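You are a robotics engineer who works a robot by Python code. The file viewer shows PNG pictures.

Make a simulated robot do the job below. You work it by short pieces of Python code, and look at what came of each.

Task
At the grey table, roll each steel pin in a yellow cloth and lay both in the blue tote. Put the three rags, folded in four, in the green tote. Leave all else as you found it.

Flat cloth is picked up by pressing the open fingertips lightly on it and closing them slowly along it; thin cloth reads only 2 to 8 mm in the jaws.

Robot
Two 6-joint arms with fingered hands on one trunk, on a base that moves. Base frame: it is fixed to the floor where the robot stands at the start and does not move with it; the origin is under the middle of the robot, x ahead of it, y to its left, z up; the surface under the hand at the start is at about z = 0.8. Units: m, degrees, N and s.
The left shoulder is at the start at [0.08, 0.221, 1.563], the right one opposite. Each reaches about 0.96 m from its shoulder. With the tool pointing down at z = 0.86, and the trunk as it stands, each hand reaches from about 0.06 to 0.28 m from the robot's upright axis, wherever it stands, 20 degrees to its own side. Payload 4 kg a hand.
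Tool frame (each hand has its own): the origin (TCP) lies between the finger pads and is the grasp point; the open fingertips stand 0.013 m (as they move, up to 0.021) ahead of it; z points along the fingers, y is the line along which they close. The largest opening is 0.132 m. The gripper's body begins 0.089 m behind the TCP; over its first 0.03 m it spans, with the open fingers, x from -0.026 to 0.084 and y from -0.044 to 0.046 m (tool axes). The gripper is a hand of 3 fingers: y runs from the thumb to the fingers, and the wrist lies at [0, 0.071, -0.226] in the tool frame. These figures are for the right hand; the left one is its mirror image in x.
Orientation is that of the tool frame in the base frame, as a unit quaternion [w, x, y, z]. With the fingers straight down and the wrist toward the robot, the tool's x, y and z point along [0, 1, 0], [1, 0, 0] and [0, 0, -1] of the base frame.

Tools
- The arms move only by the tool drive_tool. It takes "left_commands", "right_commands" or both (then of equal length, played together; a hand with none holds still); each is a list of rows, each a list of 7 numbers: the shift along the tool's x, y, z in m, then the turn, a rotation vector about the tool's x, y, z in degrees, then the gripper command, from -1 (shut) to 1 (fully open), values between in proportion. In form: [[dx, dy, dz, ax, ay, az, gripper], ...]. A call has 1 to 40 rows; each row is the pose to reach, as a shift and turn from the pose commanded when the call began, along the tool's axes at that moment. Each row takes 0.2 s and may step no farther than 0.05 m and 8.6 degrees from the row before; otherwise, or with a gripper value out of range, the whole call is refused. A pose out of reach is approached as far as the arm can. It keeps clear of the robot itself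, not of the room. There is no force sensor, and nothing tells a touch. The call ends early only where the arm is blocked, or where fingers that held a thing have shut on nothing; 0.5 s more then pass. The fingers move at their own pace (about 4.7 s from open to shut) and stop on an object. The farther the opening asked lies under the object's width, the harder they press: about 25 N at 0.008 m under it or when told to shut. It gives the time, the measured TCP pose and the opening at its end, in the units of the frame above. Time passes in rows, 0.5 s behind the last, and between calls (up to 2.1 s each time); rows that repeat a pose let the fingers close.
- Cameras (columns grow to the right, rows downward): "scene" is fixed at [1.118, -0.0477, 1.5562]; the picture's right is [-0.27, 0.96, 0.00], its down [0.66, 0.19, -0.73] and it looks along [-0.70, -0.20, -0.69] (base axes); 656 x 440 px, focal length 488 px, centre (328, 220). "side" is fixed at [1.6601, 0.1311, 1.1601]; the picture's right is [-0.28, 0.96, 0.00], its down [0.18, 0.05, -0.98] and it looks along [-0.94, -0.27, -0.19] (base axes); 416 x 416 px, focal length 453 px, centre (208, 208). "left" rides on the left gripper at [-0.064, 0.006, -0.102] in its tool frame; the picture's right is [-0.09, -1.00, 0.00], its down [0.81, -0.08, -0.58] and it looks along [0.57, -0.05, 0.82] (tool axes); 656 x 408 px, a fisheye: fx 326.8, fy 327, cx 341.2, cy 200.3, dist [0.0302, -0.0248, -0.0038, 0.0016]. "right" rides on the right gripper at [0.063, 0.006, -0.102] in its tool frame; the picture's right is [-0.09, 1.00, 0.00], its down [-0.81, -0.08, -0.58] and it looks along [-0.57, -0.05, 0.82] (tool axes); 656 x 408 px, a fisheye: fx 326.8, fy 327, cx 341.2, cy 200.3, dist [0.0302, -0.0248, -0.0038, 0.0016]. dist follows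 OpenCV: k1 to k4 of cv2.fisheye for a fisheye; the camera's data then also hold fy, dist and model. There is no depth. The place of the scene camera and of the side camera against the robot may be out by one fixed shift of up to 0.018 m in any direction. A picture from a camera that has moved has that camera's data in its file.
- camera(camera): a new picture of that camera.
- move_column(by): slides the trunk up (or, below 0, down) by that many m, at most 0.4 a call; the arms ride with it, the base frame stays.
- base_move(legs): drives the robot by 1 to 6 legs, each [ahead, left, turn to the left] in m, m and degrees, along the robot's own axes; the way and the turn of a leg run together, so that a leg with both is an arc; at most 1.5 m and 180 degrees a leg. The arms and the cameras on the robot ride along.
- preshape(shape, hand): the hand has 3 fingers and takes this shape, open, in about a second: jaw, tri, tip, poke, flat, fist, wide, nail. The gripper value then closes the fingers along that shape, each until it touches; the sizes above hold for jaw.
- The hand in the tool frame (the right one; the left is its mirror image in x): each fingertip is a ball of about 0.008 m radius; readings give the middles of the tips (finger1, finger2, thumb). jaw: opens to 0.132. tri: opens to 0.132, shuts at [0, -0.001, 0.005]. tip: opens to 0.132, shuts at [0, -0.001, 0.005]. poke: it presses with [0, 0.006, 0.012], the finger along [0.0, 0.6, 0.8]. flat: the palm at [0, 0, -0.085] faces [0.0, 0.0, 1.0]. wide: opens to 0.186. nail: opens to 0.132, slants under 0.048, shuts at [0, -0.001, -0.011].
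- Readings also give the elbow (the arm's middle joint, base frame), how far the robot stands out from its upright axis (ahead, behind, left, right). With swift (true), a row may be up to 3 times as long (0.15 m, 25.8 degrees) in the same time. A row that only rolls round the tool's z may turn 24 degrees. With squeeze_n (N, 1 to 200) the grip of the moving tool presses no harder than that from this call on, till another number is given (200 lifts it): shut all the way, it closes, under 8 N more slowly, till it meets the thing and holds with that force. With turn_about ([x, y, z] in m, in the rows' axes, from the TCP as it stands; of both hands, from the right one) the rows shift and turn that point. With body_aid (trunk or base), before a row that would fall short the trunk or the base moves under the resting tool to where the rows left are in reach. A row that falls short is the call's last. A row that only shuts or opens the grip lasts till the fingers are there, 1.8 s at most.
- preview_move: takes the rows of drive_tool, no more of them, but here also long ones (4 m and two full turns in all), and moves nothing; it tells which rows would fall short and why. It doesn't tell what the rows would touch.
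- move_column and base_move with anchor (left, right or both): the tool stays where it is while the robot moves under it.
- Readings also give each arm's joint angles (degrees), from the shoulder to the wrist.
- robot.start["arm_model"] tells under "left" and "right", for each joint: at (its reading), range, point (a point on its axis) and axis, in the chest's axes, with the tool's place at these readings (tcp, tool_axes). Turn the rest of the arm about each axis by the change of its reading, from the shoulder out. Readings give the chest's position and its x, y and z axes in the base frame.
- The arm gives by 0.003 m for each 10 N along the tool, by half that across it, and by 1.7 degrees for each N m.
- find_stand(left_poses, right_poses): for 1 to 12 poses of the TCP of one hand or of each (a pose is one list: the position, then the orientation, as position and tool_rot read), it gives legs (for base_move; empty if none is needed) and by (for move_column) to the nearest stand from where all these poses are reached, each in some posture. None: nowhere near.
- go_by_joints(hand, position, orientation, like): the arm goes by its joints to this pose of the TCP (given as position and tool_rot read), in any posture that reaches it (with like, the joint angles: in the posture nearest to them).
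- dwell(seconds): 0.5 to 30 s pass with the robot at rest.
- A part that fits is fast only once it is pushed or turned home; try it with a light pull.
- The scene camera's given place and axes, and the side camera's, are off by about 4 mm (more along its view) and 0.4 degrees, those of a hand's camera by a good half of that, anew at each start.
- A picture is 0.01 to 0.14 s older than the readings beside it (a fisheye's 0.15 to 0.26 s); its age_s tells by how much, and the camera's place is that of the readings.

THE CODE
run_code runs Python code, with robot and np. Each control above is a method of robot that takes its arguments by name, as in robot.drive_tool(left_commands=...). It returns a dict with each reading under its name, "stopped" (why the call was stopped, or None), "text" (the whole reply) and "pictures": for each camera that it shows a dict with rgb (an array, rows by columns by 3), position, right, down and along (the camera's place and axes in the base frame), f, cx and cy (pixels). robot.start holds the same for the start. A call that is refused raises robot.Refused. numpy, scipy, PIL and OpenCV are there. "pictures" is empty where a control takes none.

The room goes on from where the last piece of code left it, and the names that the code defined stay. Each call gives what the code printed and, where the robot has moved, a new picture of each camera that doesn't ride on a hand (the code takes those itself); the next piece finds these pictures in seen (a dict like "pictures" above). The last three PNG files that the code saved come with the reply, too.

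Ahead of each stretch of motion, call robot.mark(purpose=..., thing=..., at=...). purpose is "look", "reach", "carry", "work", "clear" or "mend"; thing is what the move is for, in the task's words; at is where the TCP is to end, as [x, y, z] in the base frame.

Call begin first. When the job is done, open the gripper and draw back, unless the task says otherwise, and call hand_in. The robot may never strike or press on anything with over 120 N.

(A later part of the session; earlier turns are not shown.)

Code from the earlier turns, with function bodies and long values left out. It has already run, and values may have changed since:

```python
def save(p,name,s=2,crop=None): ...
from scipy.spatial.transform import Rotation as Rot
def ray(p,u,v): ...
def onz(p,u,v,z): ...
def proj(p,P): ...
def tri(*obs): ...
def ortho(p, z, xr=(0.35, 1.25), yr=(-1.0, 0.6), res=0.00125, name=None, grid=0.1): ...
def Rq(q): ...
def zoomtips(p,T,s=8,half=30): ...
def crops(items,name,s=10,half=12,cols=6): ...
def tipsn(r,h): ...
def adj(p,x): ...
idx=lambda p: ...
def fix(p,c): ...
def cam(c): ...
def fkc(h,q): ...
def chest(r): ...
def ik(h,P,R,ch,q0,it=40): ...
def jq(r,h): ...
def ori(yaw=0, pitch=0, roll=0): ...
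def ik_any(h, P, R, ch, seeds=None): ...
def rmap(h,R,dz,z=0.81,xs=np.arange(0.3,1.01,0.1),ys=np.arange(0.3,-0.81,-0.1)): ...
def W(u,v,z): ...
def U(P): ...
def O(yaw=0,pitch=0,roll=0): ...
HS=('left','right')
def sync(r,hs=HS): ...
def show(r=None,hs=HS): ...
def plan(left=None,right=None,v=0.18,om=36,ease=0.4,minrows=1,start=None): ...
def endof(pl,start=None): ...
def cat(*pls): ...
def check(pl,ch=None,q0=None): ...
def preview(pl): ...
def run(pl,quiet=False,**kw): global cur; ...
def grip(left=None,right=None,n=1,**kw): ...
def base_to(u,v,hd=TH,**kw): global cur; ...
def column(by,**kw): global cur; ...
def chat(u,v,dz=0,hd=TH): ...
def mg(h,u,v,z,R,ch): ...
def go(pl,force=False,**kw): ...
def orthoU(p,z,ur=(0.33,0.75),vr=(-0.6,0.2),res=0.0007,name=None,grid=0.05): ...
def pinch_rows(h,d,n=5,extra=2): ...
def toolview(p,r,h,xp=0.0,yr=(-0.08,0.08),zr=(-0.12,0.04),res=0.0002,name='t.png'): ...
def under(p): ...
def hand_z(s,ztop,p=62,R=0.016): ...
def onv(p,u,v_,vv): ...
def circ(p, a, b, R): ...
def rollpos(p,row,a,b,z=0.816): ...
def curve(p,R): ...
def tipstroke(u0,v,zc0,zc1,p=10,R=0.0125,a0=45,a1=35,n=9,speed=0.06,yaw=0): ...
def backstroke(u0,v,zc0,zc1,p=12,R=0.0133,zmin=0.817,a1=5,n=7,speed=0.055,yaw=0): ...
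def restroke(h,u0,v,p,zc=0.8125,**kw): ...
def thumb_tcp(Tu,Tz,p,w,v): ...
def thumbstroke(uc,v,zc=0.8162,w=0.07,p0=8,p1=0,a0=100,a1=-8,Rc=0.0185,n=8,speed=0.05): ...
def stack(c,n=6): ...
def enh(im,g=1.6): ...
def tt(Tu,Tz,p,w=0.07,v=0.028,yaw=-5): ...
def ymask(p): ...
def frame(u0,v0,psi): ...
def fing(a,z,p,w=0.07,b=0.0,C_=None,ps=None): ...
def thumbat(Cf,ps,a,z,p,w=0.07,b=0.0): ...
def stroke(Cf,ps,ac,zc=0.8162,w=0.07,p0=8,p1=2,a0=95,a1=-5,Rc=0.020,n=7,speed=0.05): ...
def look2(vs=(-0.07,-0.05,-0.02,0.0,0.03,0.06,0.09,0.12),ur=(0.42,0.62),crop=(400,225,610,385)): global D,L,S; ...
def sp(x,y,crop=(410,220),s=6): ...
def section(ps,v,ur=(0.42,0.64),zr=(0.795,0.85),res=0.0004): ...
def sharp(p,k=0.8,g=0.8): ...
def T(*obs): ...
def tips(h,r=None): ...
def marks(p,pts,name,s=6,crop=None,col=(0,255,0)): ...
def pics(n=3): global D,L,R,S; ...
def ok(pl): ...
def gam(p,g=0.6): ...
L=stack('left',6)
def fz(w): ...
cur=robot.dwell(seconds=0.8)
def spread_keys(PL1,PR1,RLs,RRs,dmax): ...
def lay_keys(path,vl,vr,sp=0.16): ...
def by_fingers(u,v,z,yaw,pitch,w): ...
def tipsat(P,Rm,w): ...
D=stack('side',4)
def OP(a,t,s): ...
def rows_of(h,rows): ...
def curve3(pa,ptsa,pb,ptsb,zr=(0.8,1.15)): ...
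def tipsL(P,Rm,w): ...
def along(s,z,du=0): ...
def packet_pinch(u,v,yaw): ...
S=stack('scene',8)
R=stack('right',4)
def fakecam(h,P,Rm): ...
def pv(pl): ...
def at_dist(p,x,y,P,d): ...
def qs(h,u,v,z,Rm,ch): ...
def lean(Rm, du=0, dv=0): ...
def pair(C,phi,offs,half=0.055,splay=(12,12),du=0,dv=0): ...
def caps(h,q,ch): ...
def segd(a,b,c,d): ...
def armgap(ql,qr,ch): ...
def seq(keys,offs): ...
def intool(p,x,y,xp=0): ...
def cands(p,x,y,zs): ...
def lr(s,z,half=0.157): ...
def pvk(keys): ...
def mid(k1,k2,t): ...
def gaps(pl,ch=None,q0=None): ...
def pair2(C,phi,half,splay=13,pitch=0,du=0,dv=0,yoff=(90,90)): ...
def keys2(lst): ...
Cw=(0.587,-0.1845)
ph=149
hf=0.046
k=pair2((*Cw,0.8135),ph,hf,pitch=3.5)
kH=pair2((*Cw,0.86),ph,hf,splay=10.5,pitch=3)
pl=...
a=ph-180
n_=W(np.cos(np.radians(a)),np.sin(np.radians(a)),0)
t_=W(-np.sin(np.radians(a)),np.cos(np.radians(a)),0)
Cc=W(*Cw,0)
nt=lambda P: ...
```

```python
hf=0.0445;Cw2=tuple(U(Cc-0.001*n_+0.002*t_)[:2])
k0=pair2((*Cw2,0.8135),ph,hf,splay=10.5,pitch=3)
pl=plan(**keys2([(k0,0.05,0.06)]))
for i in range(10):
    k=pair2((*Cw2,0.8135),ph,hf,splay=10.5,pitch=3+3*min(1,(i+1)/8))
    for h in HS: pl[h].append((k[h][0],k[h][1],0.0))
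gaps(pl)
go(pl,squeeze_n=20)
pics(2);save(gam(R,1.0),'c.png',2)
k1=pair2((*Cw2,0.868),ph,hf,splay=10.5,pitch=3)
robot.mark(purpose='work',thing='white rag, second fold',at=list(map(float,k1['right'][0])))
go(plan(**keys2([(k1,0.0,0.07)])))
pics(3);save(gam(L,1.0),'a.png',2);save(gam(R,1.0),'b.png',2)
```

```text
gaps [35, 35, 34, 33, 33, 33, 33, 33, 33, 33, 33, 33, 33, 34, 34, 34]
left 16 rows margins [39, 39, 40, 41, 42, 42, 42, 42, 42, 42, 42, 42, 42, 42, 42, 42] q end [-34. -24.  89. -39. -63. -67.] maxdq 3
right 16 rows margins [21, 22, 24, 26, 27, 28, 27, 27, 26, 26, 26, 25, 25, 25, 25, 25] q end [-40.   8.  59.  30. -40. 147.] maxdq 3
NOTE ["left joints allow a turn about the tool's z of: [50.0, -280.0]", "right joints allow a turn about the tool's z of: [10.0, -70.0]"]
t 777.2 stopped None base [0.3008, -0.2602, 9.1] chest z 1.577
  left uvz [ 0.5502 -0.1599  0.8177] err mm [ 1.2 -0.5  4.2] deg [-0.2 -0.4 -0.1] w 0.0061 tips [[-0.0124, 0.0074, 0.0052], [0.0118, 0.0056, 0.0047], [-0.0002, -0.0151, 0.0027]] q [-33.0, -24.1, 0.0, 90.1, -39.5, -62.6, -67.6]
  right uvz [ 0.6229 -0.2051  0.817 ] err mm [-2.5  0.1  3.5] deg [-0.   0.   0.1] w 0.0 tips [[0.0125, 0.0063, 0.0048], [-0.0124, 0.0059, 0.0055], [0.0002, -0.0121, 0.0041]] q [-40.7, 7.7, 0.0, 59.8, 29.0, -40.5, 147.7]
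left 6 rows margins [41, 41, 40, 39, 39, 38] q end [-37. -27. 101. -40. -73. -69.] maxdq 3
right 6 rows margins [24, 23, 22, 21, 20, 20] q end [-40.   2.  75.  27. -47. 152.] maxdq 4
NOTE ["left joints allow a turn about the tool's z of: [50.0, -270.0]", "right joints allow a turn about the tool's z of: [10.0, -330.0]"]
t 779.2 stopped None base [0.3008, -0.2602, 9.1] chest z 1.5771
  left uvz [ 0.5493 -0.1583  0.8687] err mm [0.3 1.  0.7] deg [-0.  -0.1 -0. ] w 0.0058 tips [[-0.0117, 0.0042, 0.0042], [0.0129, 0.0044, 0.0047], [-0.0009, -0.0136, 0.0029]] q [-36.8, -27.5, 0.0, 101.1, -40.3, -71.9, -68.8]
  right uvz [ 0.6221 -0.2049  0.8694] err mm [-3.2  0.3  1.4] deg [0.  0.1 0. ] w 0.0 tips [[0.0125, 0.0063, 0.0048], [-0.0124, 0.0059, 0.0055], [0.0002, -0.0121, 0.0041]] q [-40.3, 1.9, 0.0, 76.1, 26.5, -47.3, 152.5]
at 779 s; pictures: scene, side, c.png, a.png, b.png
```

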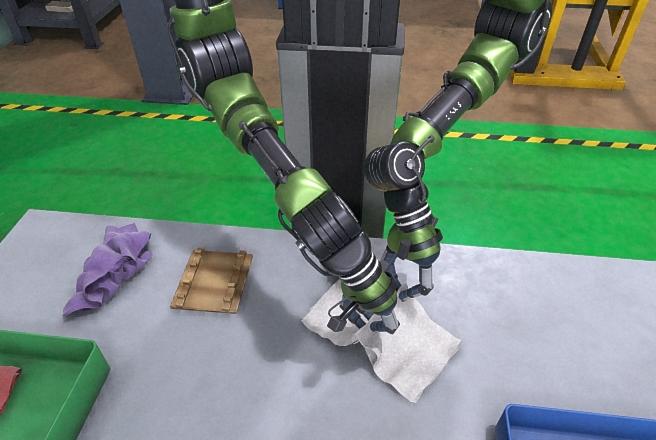

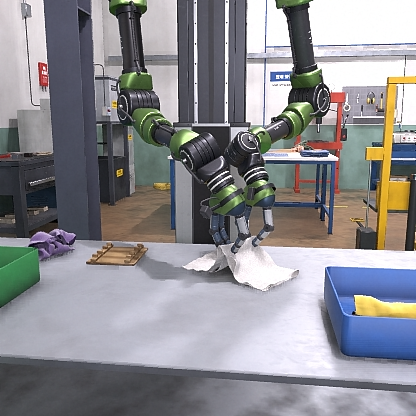

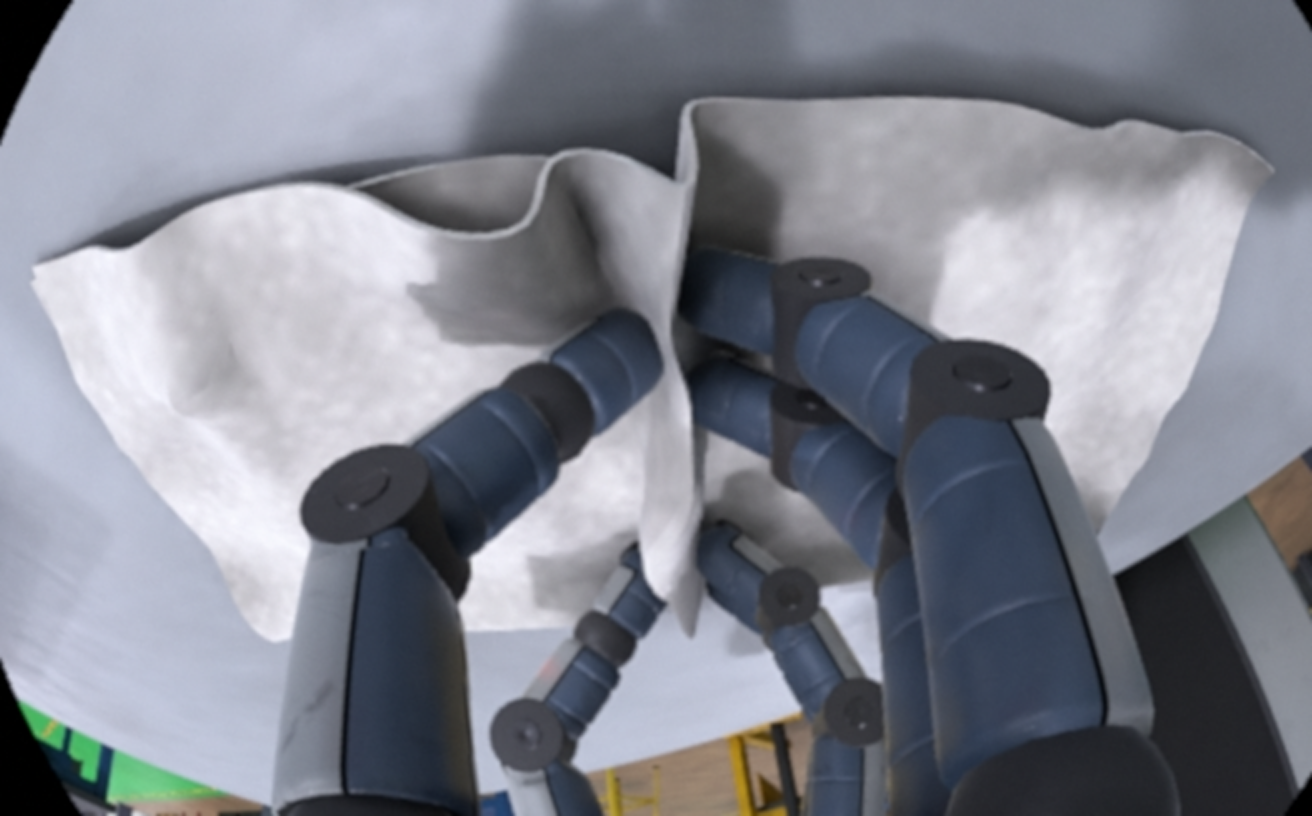

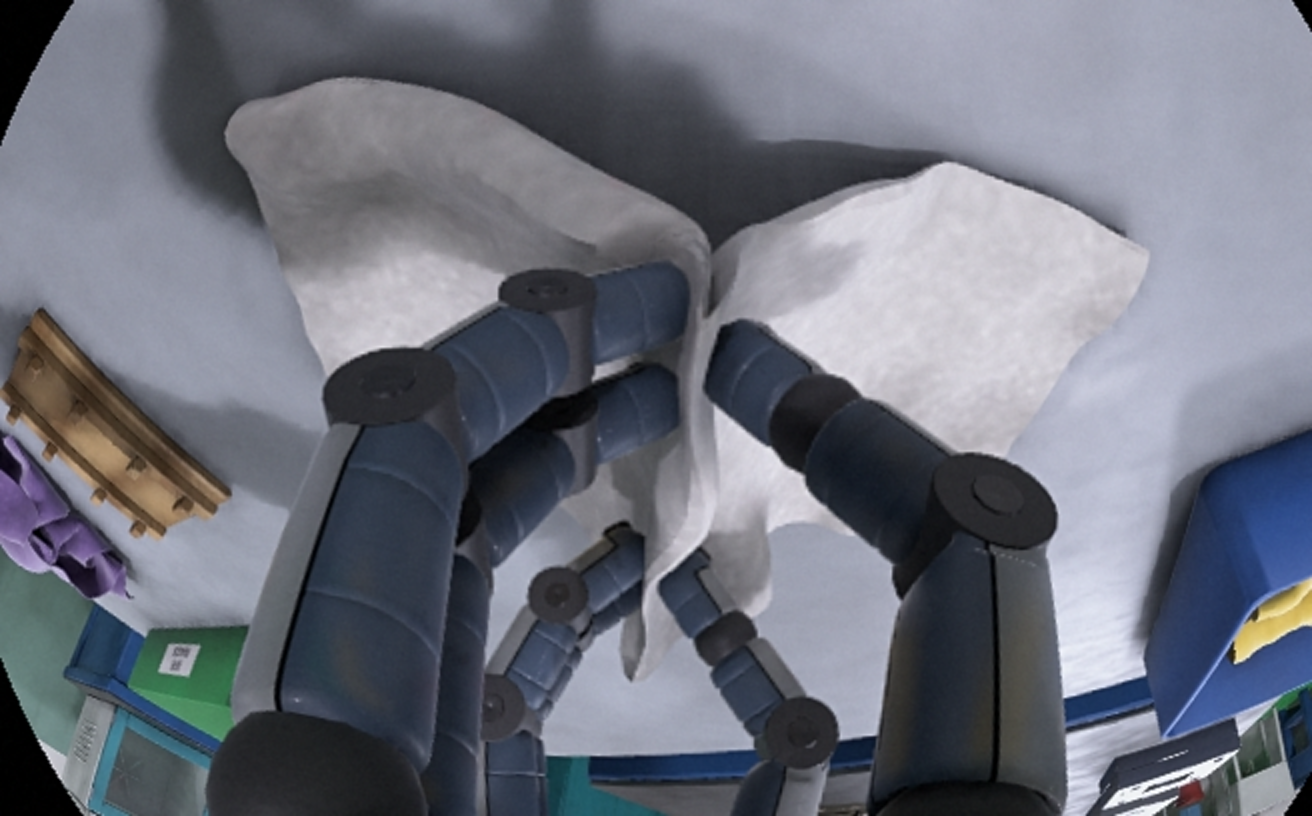

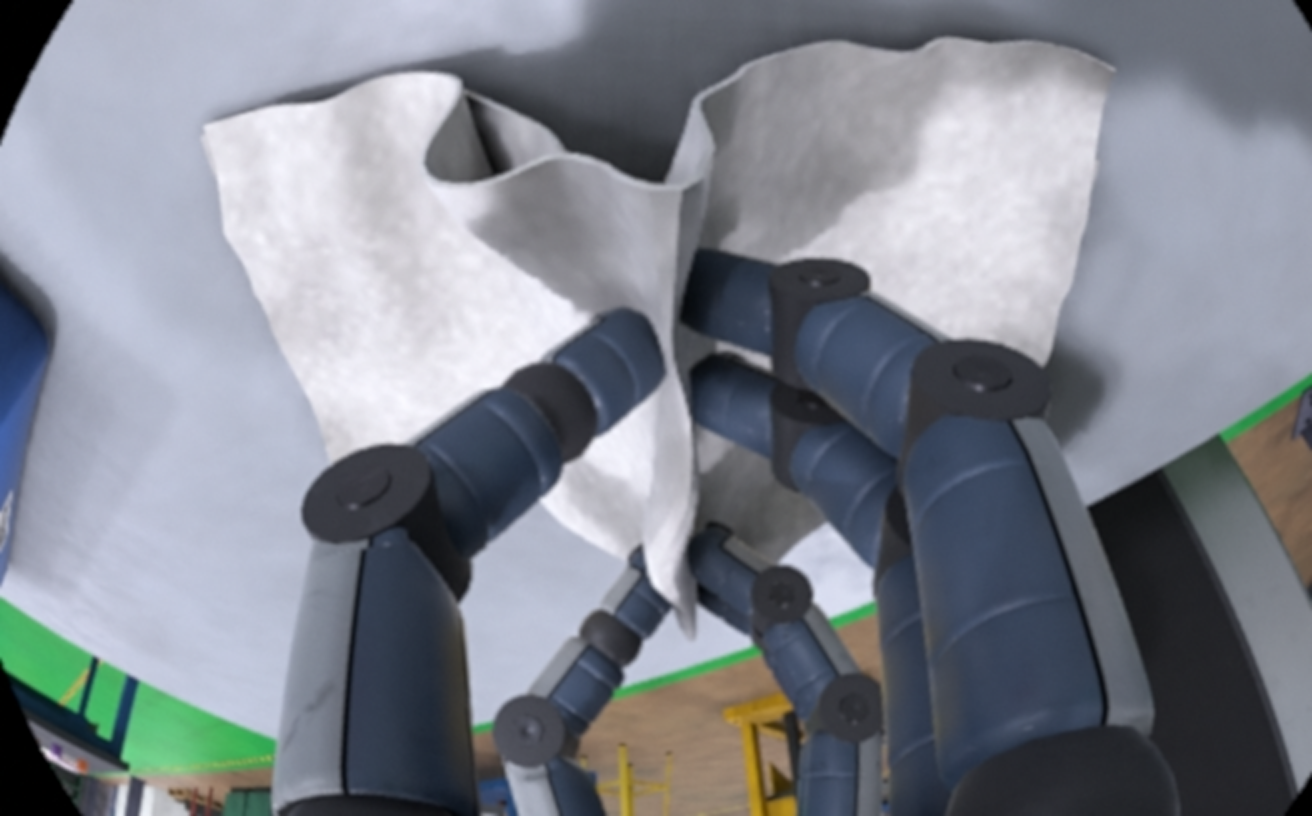

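```python
save(gam(D,0.9),'a.png',9,(175,220,305,300));save(gam(S,0.9),'b.png',7,(295,275,470,410))
```

```text
at 779 s; pictures: a.png, b.png
```

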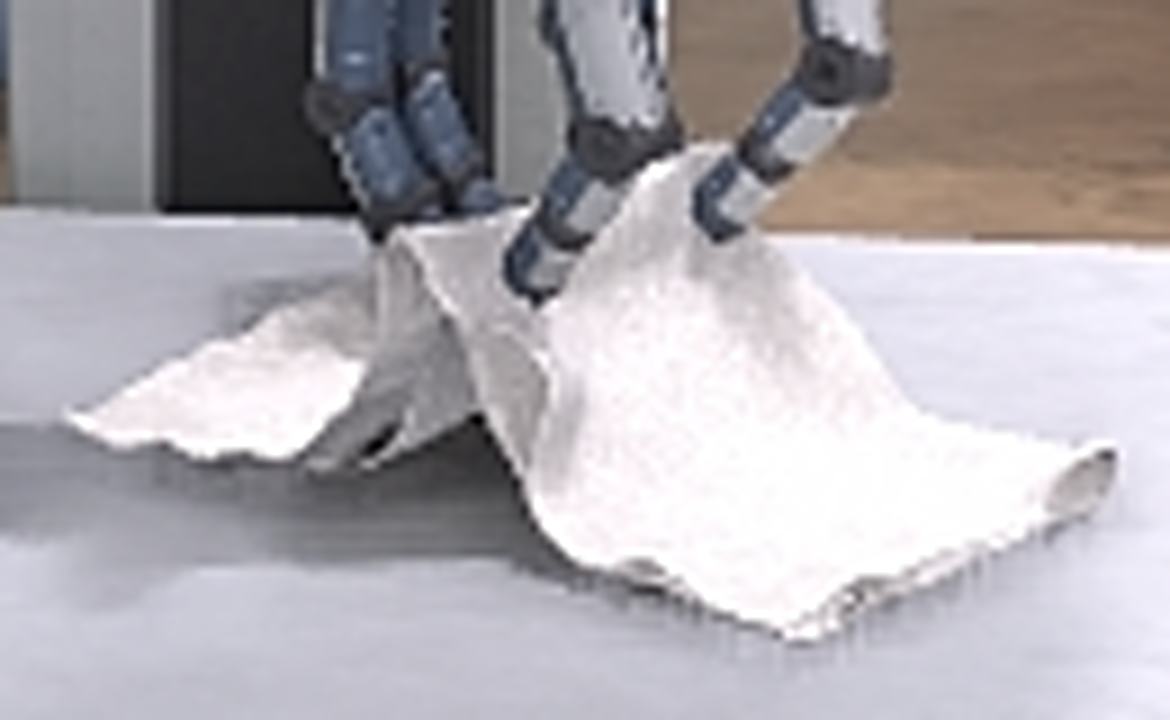

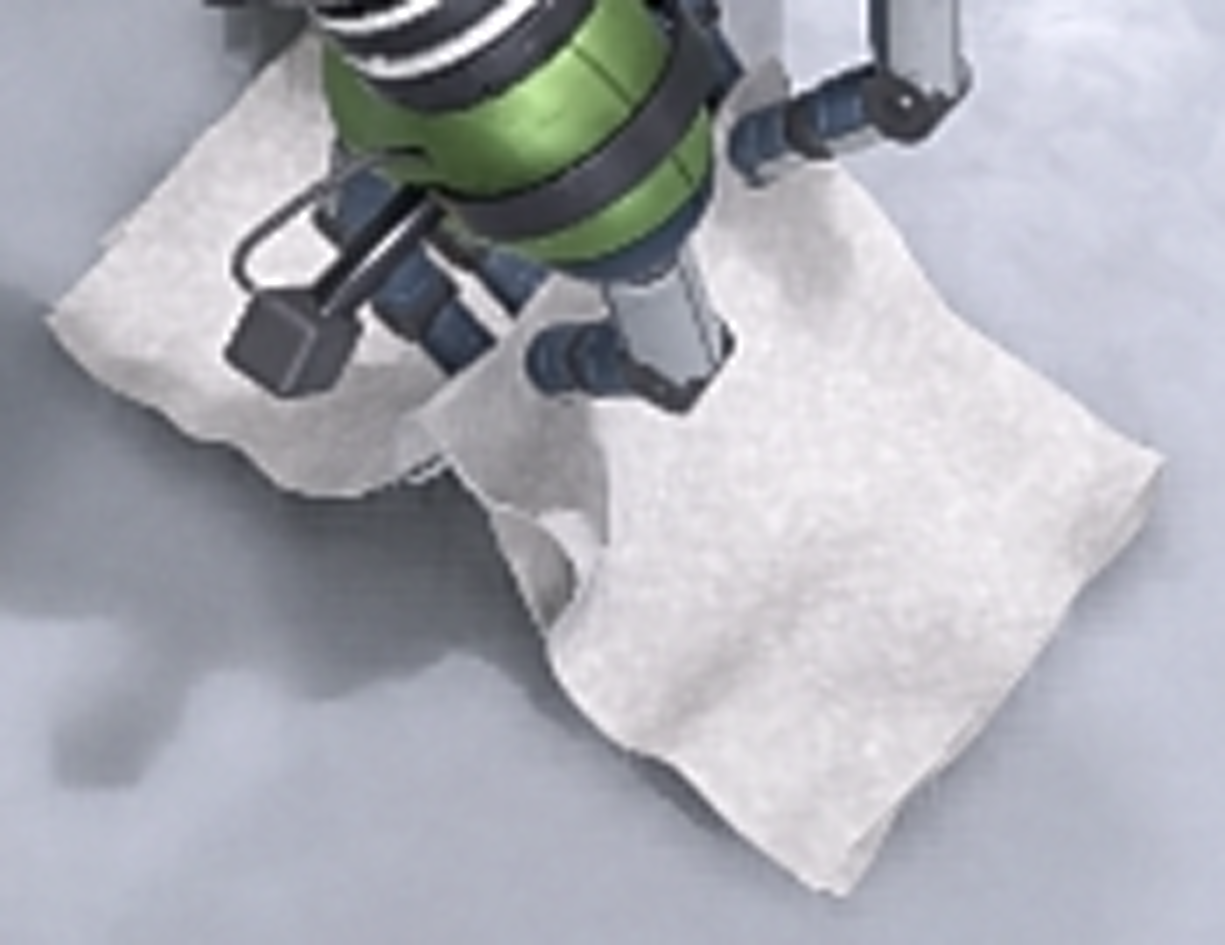

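```python
def kp(u,v,z,phi,du=0,splay=10.5): return pair2((u,v,z),phi,hf,splay=splay,du=du)
lst=[(kp(0.605,-0.205,0.95,147,-2),0,0.10),(kp(0.665,-0.29,1.02,135,-8),0,0.12),(kp(0.76,-0.41,1.06,112,-16),0,0.14)]
pl=plan(**keys2(lst),om=25,ease=0.6)
q=check(pl);gaps(pl);print(pv(pl))
print([round(float(np.linalg.norm(a_[0]-b_[0])),3) for a_,b_ in zip(pl['left'],pl['right'])])
st={h:pl[h][-1] for h in HS}
pl2=plan(**keys2([(kp(0.85,-0.51,1.075,96,-22),0,0.14),(kp(0.895,-0.565,1.075,90,-22),0,0.14)]),om=25,start=st);q2=check(pl2,q0=q);gaps(pl2,q0=q)
st={h:pl2[h][-1] for h in HS}
pl3=plan(**keys2([(kp(0.905,-0.565,1.01,90,-22),0,0.14),(kp(0.935,-0.565,0.985,90,-25),0,0.14),(kp(0.86,-0.565,0.94,90,-28),0,0.14),(kp(0.79,-0.565,0.875,90,-25),0,0.14)]),om=25,start=st);q3=check(pl3,q0=q2)
```

```text
left 19 rows margins [38, 38, 37, 35, 32, 29, 29, 28, 28, 27, 28, 29, 31, 33, 35, 38, 41, 42, 43] q end [ -47.    1.  104.  -46.  -70. -104.] maxdq 3
right 19 rows margins [19, 18, 17, 16, 16, 16, 15, 14, 14, 15, 16, 16, 16, 16, 16, 16, 16, 16, 16] q end [ -0.  -8. 114.  25. -57. 155.] maxdq 5
gaps [33, 33, 32, 32, 32, 31, 31, 31, 31, 31, 31, 31, 31, 30, 30, 30, 31, 31, 31]
ok
[0.089, 0.089, 0.089, 0.089, 0.089, 0.089, 0.089, 0.089, 0.089, 0.089, 0.089, 0.089, 0.089, 0.088, 0.088, 0.088, 0.089, 0.089, 0.089]
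left 10 rows margins [44, 46, 50, 53, 56, 58, 57, 56, 57, 57] q end [ -45.   31.   61.  -46.  -45. -115.] maxdq 7
right 10 rows margins [16, 17, 17, 17, 17, 16, 16, 16, 16, 16] q end [ 18.   7.  97.  32. -49. 155.] maxdq 3
gaps [31, 31, 31, 31, 31, 31, 31, 31, 31, 31]
left 13 rows margins [57, 52, 45, 33, -99, -99, 9, -4, -5, -2, 5, -99, -99] q end [ -54.   40.    7. -103.  -41.  -41.] maxdq 33
right 13 rows margins [17, 20, 23, 28, 35, 41, 46, 52, 57, 61, 62, 61, 61] q end [ 25.  -4.  74.  76. -31. 102.] maxdq 7
at 779 s; pictures: scene, side
```

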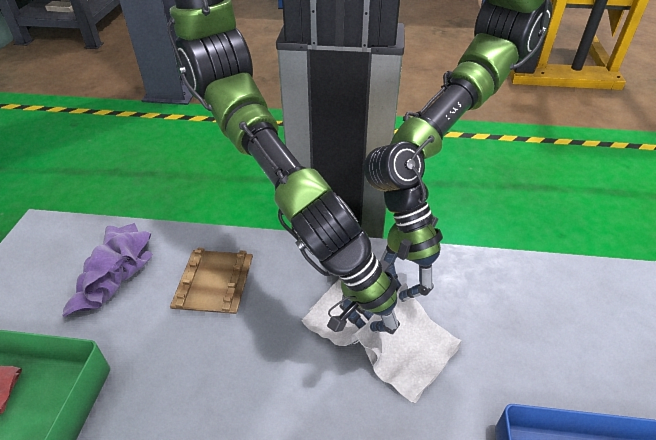

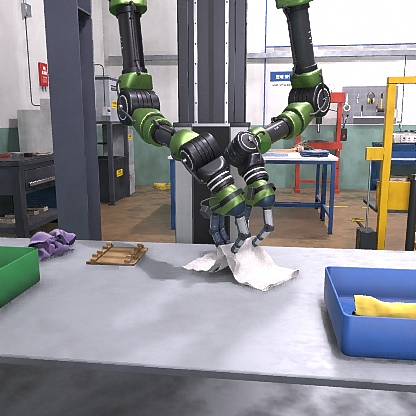

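```python
robot.mark(purpose='carry',thing='white rag, folded in four',at=list(map(float,pl['right'][-1][0])))
run(pl)
pics(3);save(gam(L,1.0),'a.png',2);save(gam(R,1.0),'b.png',2);save(gam(D,1.0),'c.png',6,(60,120,200,290))
```

```text
NOTE ["left joints allow a turn about the tool's z of: [50.0, -70.0]", "right joints allow a turn about the tool's z of: [10.0, -90.0]"]
t 783.5 stopped None base [0.3008, -0.2602, 9.1] chest z 1.5771
  left uvz [ 0.7434 -0.3697  1.0616] err mm [ 0.1 -0.9  1.6] deg [ 0.1 -0.1 -0.3] w 0.0054 tips [[-0.0117, 0.0042, 0.0042], [0.0129, 0.0044, 0.0047], [-0.0009, -0.0136, 0.0029]] q [-46.7, 0.5, 0.0, 104.3, -46.0, -69.8, -104.9]
  right uvz [ 0.7751 -0.4515  1.0607] err mm [-1.6 -0.2  0.7] deg [-0.2 -0.   0. ] w 0.0 tips [[0.0125, 0.0063, 0.0048], [-0.0124, 0.0059, 0.0055], [0.0002, -0.0121, 0.0041]] q [-1.0, -8.4, 0.0, 114.8, 24.7, -56.8, 155.6]
at 784 s; pictures: scene, side, a.png, b.png, c.png
```

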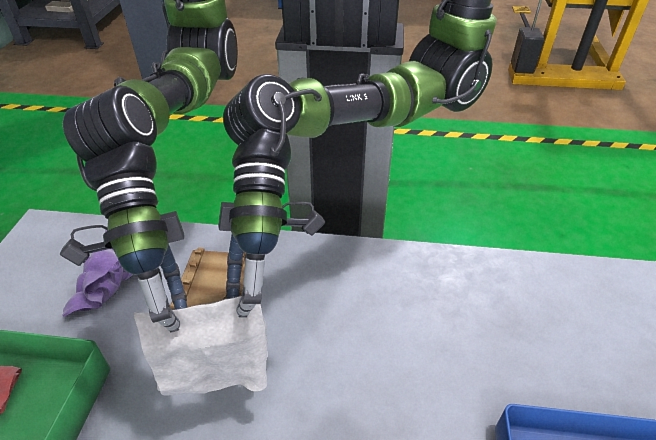

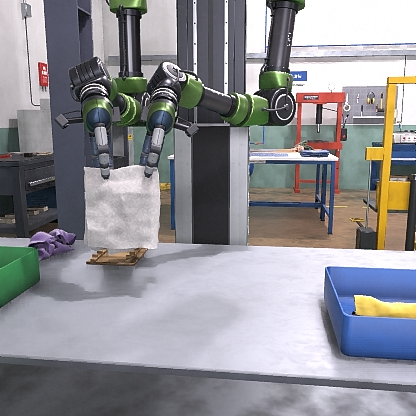

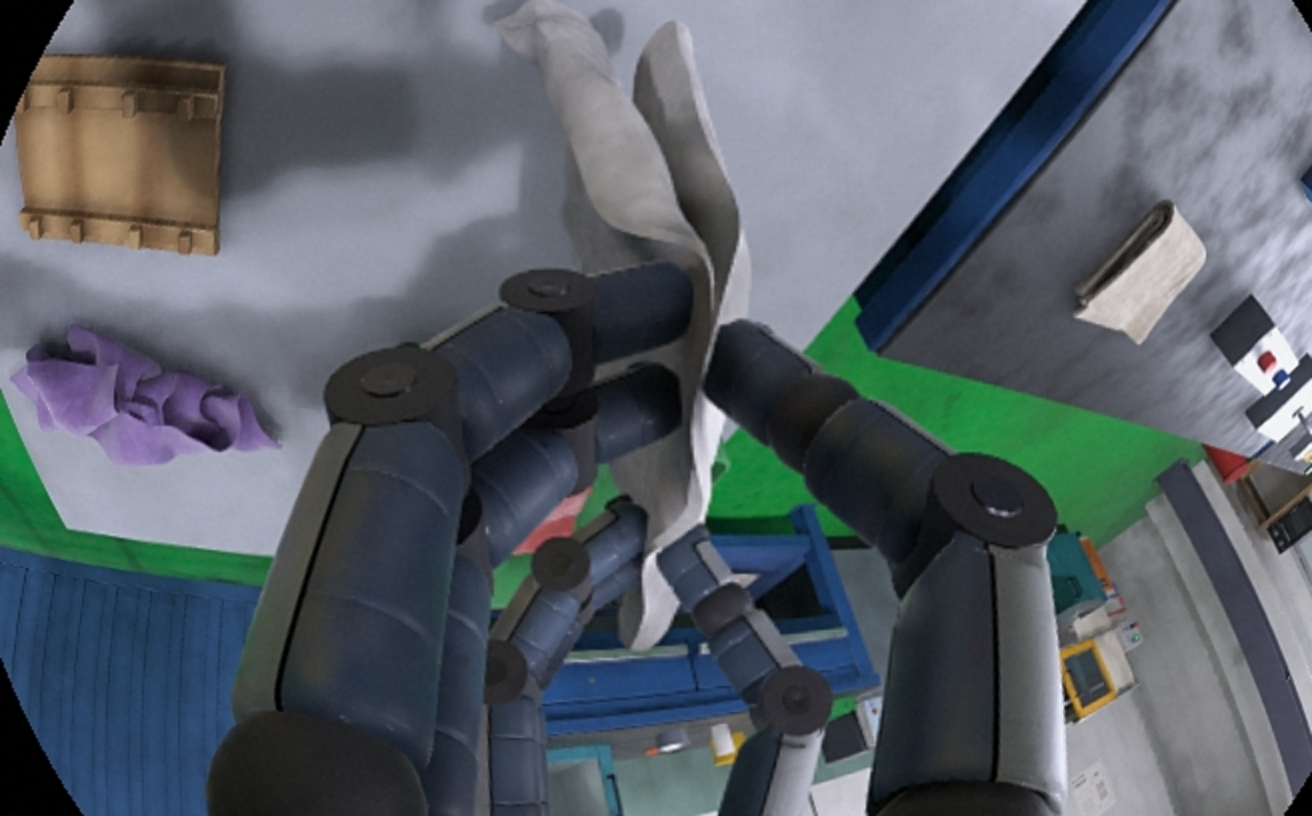

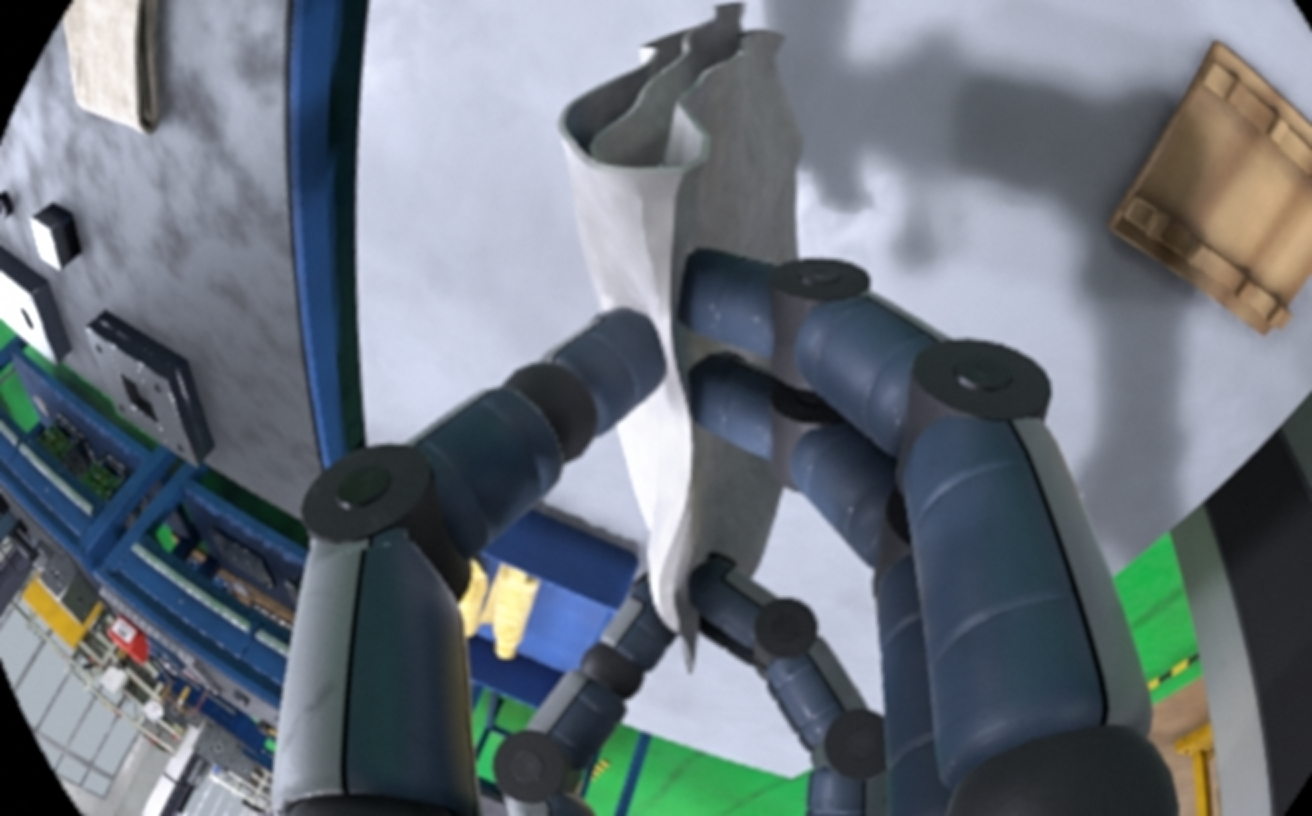

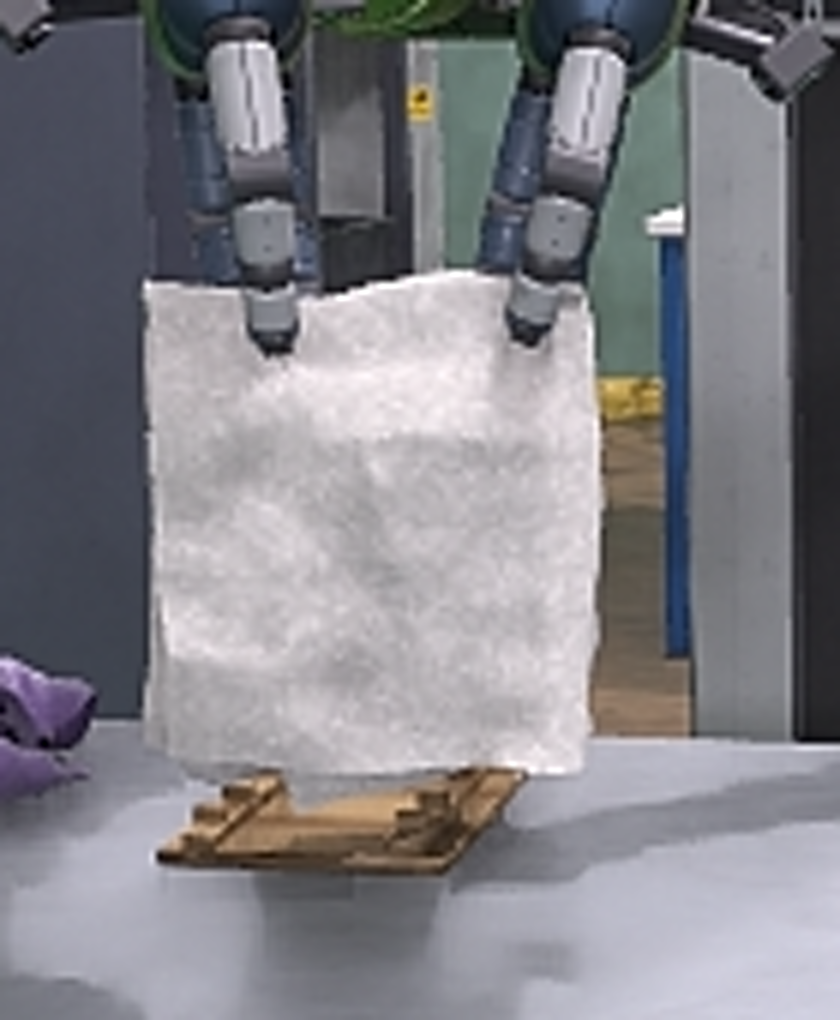

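```python
Cm=(np.array(cur['left_position'])+np.array(cur['right_position']))/2
a=112-90;nn=W(np.cos(np.radians(a)),np.sin(np.radians(a)),0);tt=W(-np.sin(np.radians(a)),np.cos(np.radians(a)),0)
rel=lambda P:np.round([(P-Cm)@nn,(P-Cm)@tt,(P-Cm)[2]],3)
P,res=tri((L,340,11),(S,262,391),(D,157,249));print('far tube end',rel(P),res)
for nm,p,(x,y),z in (('near tube end',L,(250,11),0.905),('near tube b',L,(270,1),0.905),('loose far',R,(322,25),0.905),('loose mid',R,(364,3),0.905),('loose near',R,(390,18),0.905),('near bulge',R,(400,75),0.91),('spine end',R,(345,82),1.075)):
    print(nm,rel(onz(p,x,y,z)))
P,res=tri((S,158,391),(D,87,245));print('far loose',rel(P),res)
P,res=tri((S,135,314),(D,84,167));print('spine end R',rel(P),res)
P,res=tri((S,263,305),(D,158,169));print('spine end L',rel(P),res)
```

```text
far tube end [ 0.039  0.051 -0.159] [0.002  0.0045 0.0032]
near tube end [-0.028  0.056 -0.156]
near tube b [-0.014  0.062 -0.156]
loose far [ 0.052 -0.075 -0.156]
loose mid [ 0.019 -0.091 -0.156]
loose near [-0.    -0.08  -0.156]
near bulge [-0.007 -0.036 -0.151]
spine end [-0.009 -0.088  0.014]
far loose [ 0.009 -0.091 -0.147] [0.0041 0.0041]
spine end R [-0.008 -0.085  0.012] [0.0005 0.0005]
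spine end L [0.015 0.065 0.007] [0.0028 0.0028]
at 784 s; pictures: none, as the robot has not moved
```

```python
def kq(u,v,z,phi,du=0,yo=(90,98)): return pair2((u,v,z),phi,hf,splay=10.5,du=du,yoff=yo)
q0={h:jq(cur,h) for h in HS}
for bv,dz in ((-0.64,-0.055),(-0.64,-0.085),(-0.66,-0.07),(-0.60,-0.10)):
    off=-0.815-bv;print('base',bv,'dz',dz)
    pl=plan(**keys2([(kq(0.785,-0.303+off,1.075,90,-14),0,0.12)]),om=25);q=check(pl,q0=q0)
    ch=chat(0.257,bv,dz)
    zz=1.075+dz-0.015;st={h:(*kq(0.785,-0.815,zz,90,-14)[h],0) for h in HS}
    pl3=plan(**keys2([(kq(0.745,-0.815,0.98,90,-6),0,0.1),(kq(0.80,-0.815,0.955,90,-2),0,0.1),(kq(0.865,-0.815,0.90,90,-2),0,0.1),(kq(0.897,-0.815,0.84,90,-4),0,0.1),(kq(0.928,-0.815,0.868,90,-4),0,0.1)]),om=25,start=st);q3=check(pl3,ch=ch,q0=q)
```

```text
base -0.64 dz -0.055
left 7 rows margins [43, 44, 46, 48, 47, 43, 42] q end [ -44.   11.   95.  -32.  -61. -129.] maxdq 5
right 7 rows margins [16, 15, 14, 13, 11, 10, 10] q end [ 10.  -8. 116.  24. -58. 162.] maxdq 2
left 18 rows margins [43, 43, 43, 43, 41, 40, 39, 39, 39, 39, 40, 42, 39, 27, 10, -99, -99, -99] q end [ -32.   48.   12.  -41.  -22. -111.] maxdq 18
right 18 rows margins [10, 10, 9, 8, 7, 7, 6, 7, 8, 9, 10, 12, 14, 17, 19, 18, 16, 16] q end [  6.  21.  61.  27. -41. 156.] maxdq 6
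base -0.64 dz -0.085
left 7 rows margins [43, 44, 46, 48, 47, 43, 42] q end [ -44.   11.   95.  -32.  -61. -129.] maxdq 5
right 7 rows margins [16, 15, 14, 13, 11, 10, 10] q end [ 10.  -8. 116.  24. -58. 162.] maxdq 2
left 17 rows margins [42, 42, 40, 39, 38, 37, 37, 37, 37, 37, 39, 41, 42, 36, 32, 32, 33] q end [ -32.   39.   35.  -26.  -34. -128.] maxdq 8
right 17 rows margins [10, 8, 6, 5, 5, 4, 5, 5, 6, 7, 9, 11, 13, 15, 14, 13, 12] q end [  6.  19.  68.  24. -46. 159.] maxdq 6
base -0.66 dz -0.07
left 7 rows margins [43, 44, 45, 46, 45, 41, 40] q end [ -43.    9.   97.  -30.  -60. -131.] maxdq 6
right 7 rows margins [16, 14, 12, 10, 8, 7, 6] q end [  6.  -8. 116.  21. -56. 165.] maxdq 2
left 17 rows margins [41, 40, 40, 39, 37, 36, 35, 35, 35, 36, 37, 40, 42, 35, 32, 32, 33] q end [ -30.   38.   35.  -26.  -32. -129.] maxdq 9
right 17 rows margins [6, 5, 4, 3, 3, 2, 3, 3, 4, 5, 7, 9, 12, 13, 13, 11, 11] q end [  4.  20.  65.  23. -43. 161.] maxdq 6
base -0.6 dz -0.1
left 7 rows margins [43, 45, 48, 50, 51, 47, 46] q end [ -48.   16.   89.  -35.  -61. -125.] maxdq 4
right 7 rows margins [16, 16, 17, 17, 17, 17, 17] q end [ 16.  -6. 115.  30. -61. 155.] maxdq 4
left 18 rows margins [46, 45, 43, 42, 42, 41, 40, 40, 40, 41, 42, 43, 43, 34, 26, 22, 21, 21] q end [ -35.   47.   24.  -32.  -33. -120.] maxdq 9
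right 18 rows margins [16, 14, 12, 11, 10, 9, 9, 10, 10, 11, 12, 14, 16, 18, 19, 18, 17, 17] q end [ 10.  20.  69.  27. -50. 155.] maxdq 5
at 784 s; pictures: none, as the robot has not moved
```

```python
robot.mark(purpose='carry',thing='white rag, folded in four',at=list(map(float,W(0.897,-0.86,0.84))))
go(plan(**keys2([(kq(0.785,-0.498,1.10,90,-14),0,0.12)]),om=25))
base_to(0.257,-0.62)
pics(3);save(gam(L,1.0),'a.png',2);save(gam(R,1.0),'b.png',2)
```

```text
left 7 rows margins [43, 44, 45, 47, 47, 43, 42] q end [ -46.   14.   95.  -32.  -64. -130.] maxdq 5
right 7 rows margins [16, 15, 14, 13, 12, 11, 11] q end [ 13.  -6. 119.  26. -63. 160.] maxdq 3
NOTE ["left joints allow a turn about the tool's z of: [30.0, -80.0]", "right joints allow a turn about the tool's z of: [10.0, -90.0]"]
t 786.2 stopped None base [0.3008, -0.2602, 9.1] chest z 1.5771
  left uvz [ 0.7844 -0.455   1.1017] err mm [-0.6 -1.5  1.7] deg [-0.1 -0.2 -0.4] w 0.0054 tips [[-0.0117, 0.0042, 0.0042], [0.0129, 0.0044, 0.0047], [-0.0009, -0.0136, 0.0029]] q [-46.3, 13.7, 0.0, 95.8, -32.1, -63.9, -129.9]
  right uvz [ 0.7837 -0.5433  1.1009] err mm [-1.3 -0.8  0.9] deg [-0.1  0.1  0.1] w 0.0 tips [[0.0125, 0.0063, 0.0048], [-0.0124, 0.0059, 0.0055], [0.0002, -0.0121, 0.0041]] q [12.8, -6.4, 0.0, 119.3, 26.0, -63.1, 160.5]
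[ 0.26   -0.6182  0.    ]
t 789.1 stopped None base [0.3515, -0.5711, 9.3] chest z 1.577
  left uvz [ 0.7855 -0.7751  1.1014] err mm [0. 0. 0.] deg [0. 0. 0.] w 0.0054 tips [[-0.0117, 0.0042, 0.0042], [0.0129, 0.0044, 0.0047], [-0.0009, -0.0136, 0.0029]] q [-46.3, 13.7, 0.0, 95.8, -32.1, -63.9, -129.8]
  right uvz [ 0.7842 -0.8634  1.1004] err mm [0. 0. 0.] deg [0. 0. 0.] w 0.0 tips [[0.0125, 0.0063, 0.0048], [-0.0124, 0.0059, 0.0055], [0.0002, -0.0121, 0.0041]] q [12.8, -6.4, 0.0, 119.3, 26.0, -63.0, 160.4]
at 790 s; pictures: scene, side, a.png, b.png
```

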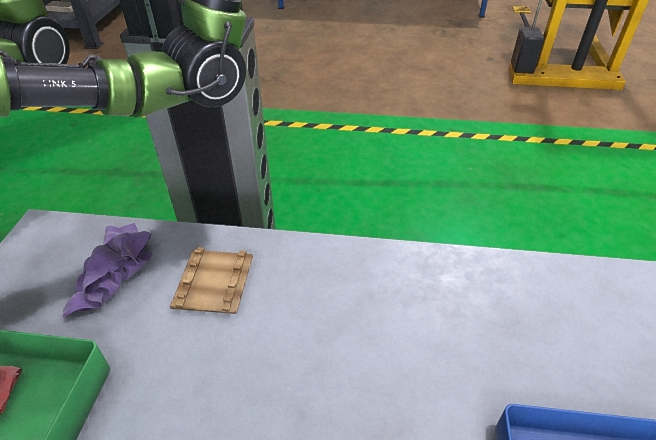

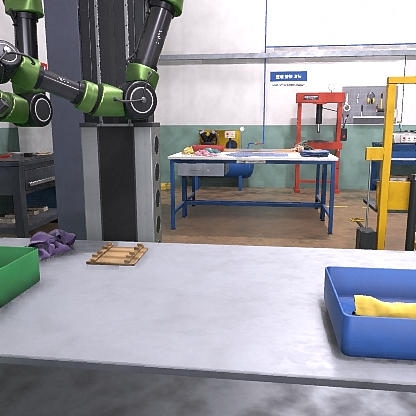

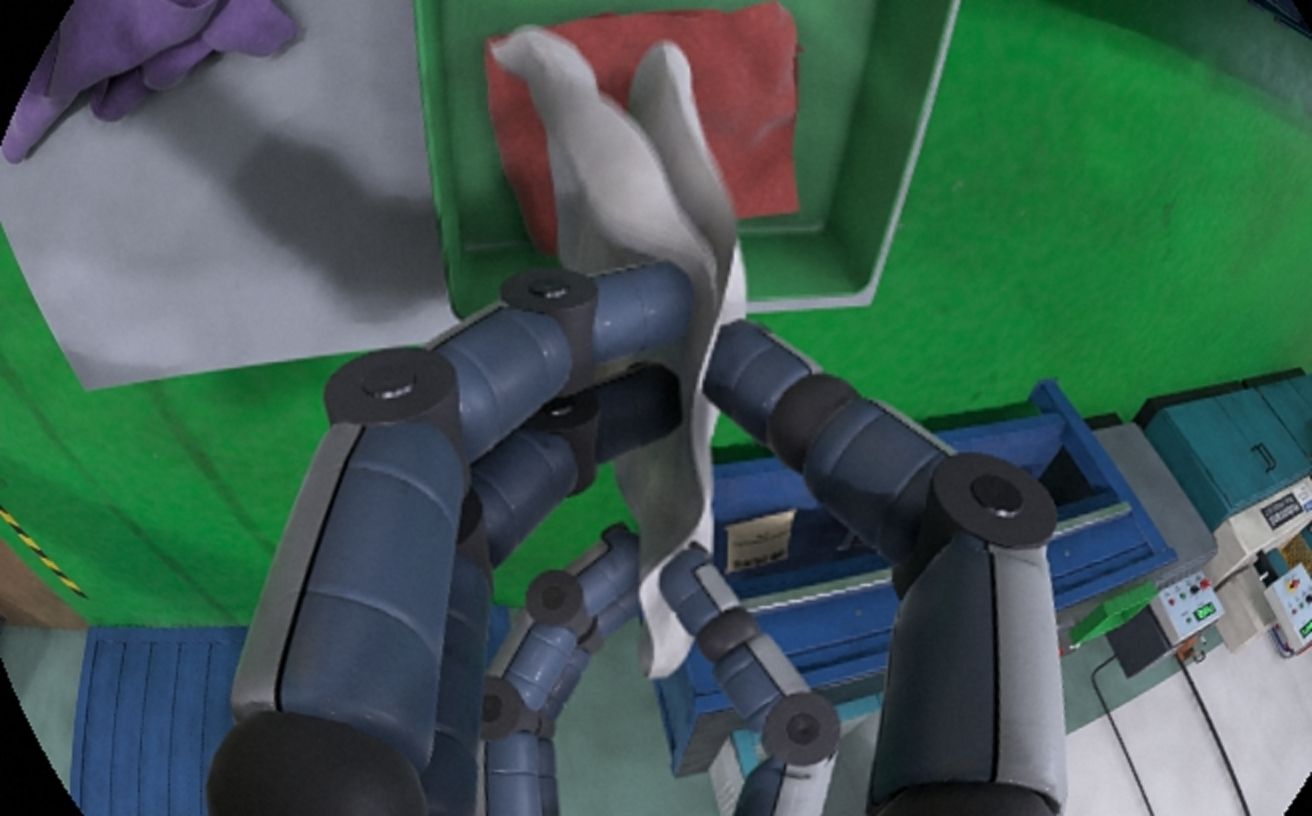

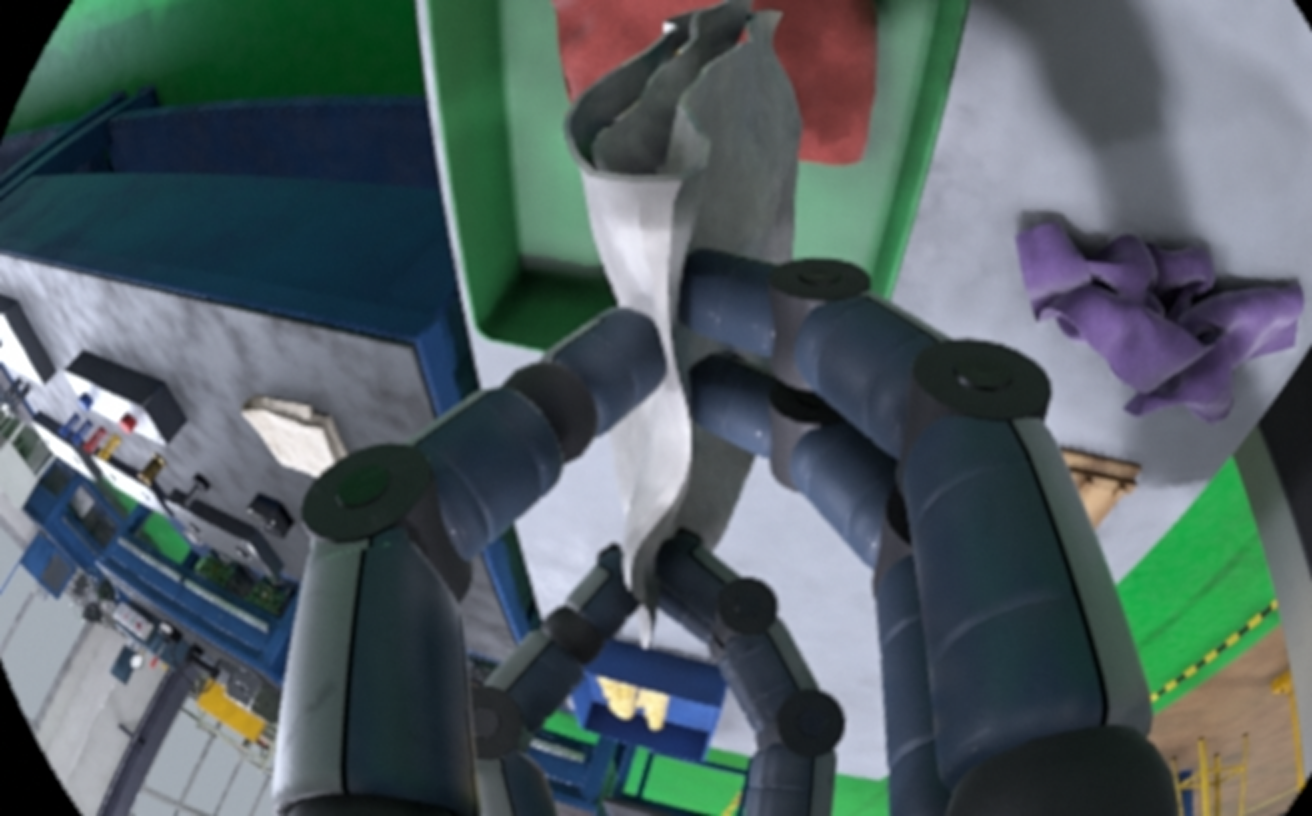

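```python
print('rim L',[U(onz(L,x,y,0.876)).round(3).tolist() for x,y in ((207,0),(217,90),(226,152),(435,146),(476,0))])
print('rim R',[U(onz(R,x,y,0.876)).round(3).tolist() for x,y in ((213,0),(240,165),(482,0),(452,140))])
print('red',[U(onz(L,x,y,0.814)).round(3).tolist() for x,y in ((243,20),(390,2),(399,105),(270,124))])
for nm,p,(x,y) in (('far tube end',L,(335,21)),('near tube end',L,(247,25)),('loose far',R,(332,13)),('loose near',R,(390,7))): print(nm,U(onz(p,x,y,0.944)).round(3))
```

```text
rim L [[0.715, -0.75, 0.876], [0.716, -0.843, 0.876], [0.715, -0.923, 0.876], [0.986, -0.938, 0.876], [0.985, -0.737, 0.876]]
rim R [[0.985, -0.88, 0.876], [0.983, -0.647, 0.876], [0.717, -0.904, 0.876], [0.711, -0.75, 0.876]]
red [[0.745, -0.788, 0.814], [0.912, -0.766, 0.814], [0.95, -0.91, 0.814], [0.771, -0.93, 0.814]]
far tube end [ 0.817 -0.758  0.944]
near tube end [ 0.752 -0.759  0.944]
loose far [ 0.833 -0.884  0.944]
loose near [ 0.79  -0.894  0.944]
at 790 s; pictures: none, as the robot has not moved
```

```python
column(-0.11)
vv=-0.82
go(plan(**keys2([(kq(0.744,vv,0.982,90,-6),0,0.08),(kq(0.775,vv,0.966,90,-3),0,0.08),(kq(0.82,vv,0.955,90,-2),0,0.08),(kq(0.855,vv,0.93,90,-2),0,0.08)]),om=22))
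pics(3);save(gam(L,1.0),'a.png',2);save(gam(R,1.0),'b.png',2)
```

```text
t 791.4 stopped None base [0.3515, -0.571, 9.3] chest z 1.4671
  left uvz [ 0.7855 -0.7744  0.9923] err mm [0. 0. 0.] deg [0. 0. 0.] w 0.0054 tips [[-0.0117, 0.0042, 0.0042], [0.0129, 0.0044, 0.0047], [-0.0009, -0.0136, 0.0029]] q [-46.3, 13.7, 0.0, 95.9, -32.1, -63.9, -129.8]
  right uvz [ 0.7846 -0.8618  0.9917] err mm [0. 0. 0.] deg [0. 0. 0.] w 0.0 tips [[0.0125, 0.0063, 0.0048], [-0.0124, 0.0059, 0.0055], [0.0002, -0.0121, 0.0041]] q [12.7, -6.3, 0.0, 119.4, 25.9, -63.1, 160.6]
left 13 rows margins [42, 42, 42, 42, 41, 40, 39, 38, 38, 37, 38, 38, 38] q end [ -38.   27.   69.  -21.  -58. -134.] maxdq 4
right 13 rows margins [11, 11, 10, 9, 8, 7, 7, 7, 7, 7, 7, 8, 8] q end [ 10.   9.  95.  22. -65. 163.] maxdq 4
NOTE ["left joints allow a turn about the tool's z of: [20.0, -100.0]", "right joints allow a turn about the tool's z of: [0.0, -100.0]"]
t 794.6 stopped None base [0.3515, -0.571, 9.4] chest z 1.4674
  left uvz [ 0.8546 -0.7759  0.9293] err mm [-0.4 -0.4 -0.7] deg [ 0.  -0.1 -0.1] w 0.0054 tips [[-0.0117, 0.0042, 0.0042], [0.0129, 0.0044, 0.0047], [-0.0002, -0.0128, 0.0019]] q [-38.0, 26.8, 0.0, 69.6, -20.5, -57.7, -134.0]
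  right uvz [ 0.855  -0.8645  0.9294] err mm [ 0.   0.  -0.6] deg [-0.   0.1  0. ] w 0.0 tips [[0.0125, 0.0063, 0.0048], [-0.0124, 0.0059, 0.0055], [0.0002, -0.0121, 0.0041]] q [10.0, 9.1, 0.0, 94.8, 21.6, -64.8, 163.6]
at 795 s; pictures: scene, side, a.png, b.png
```

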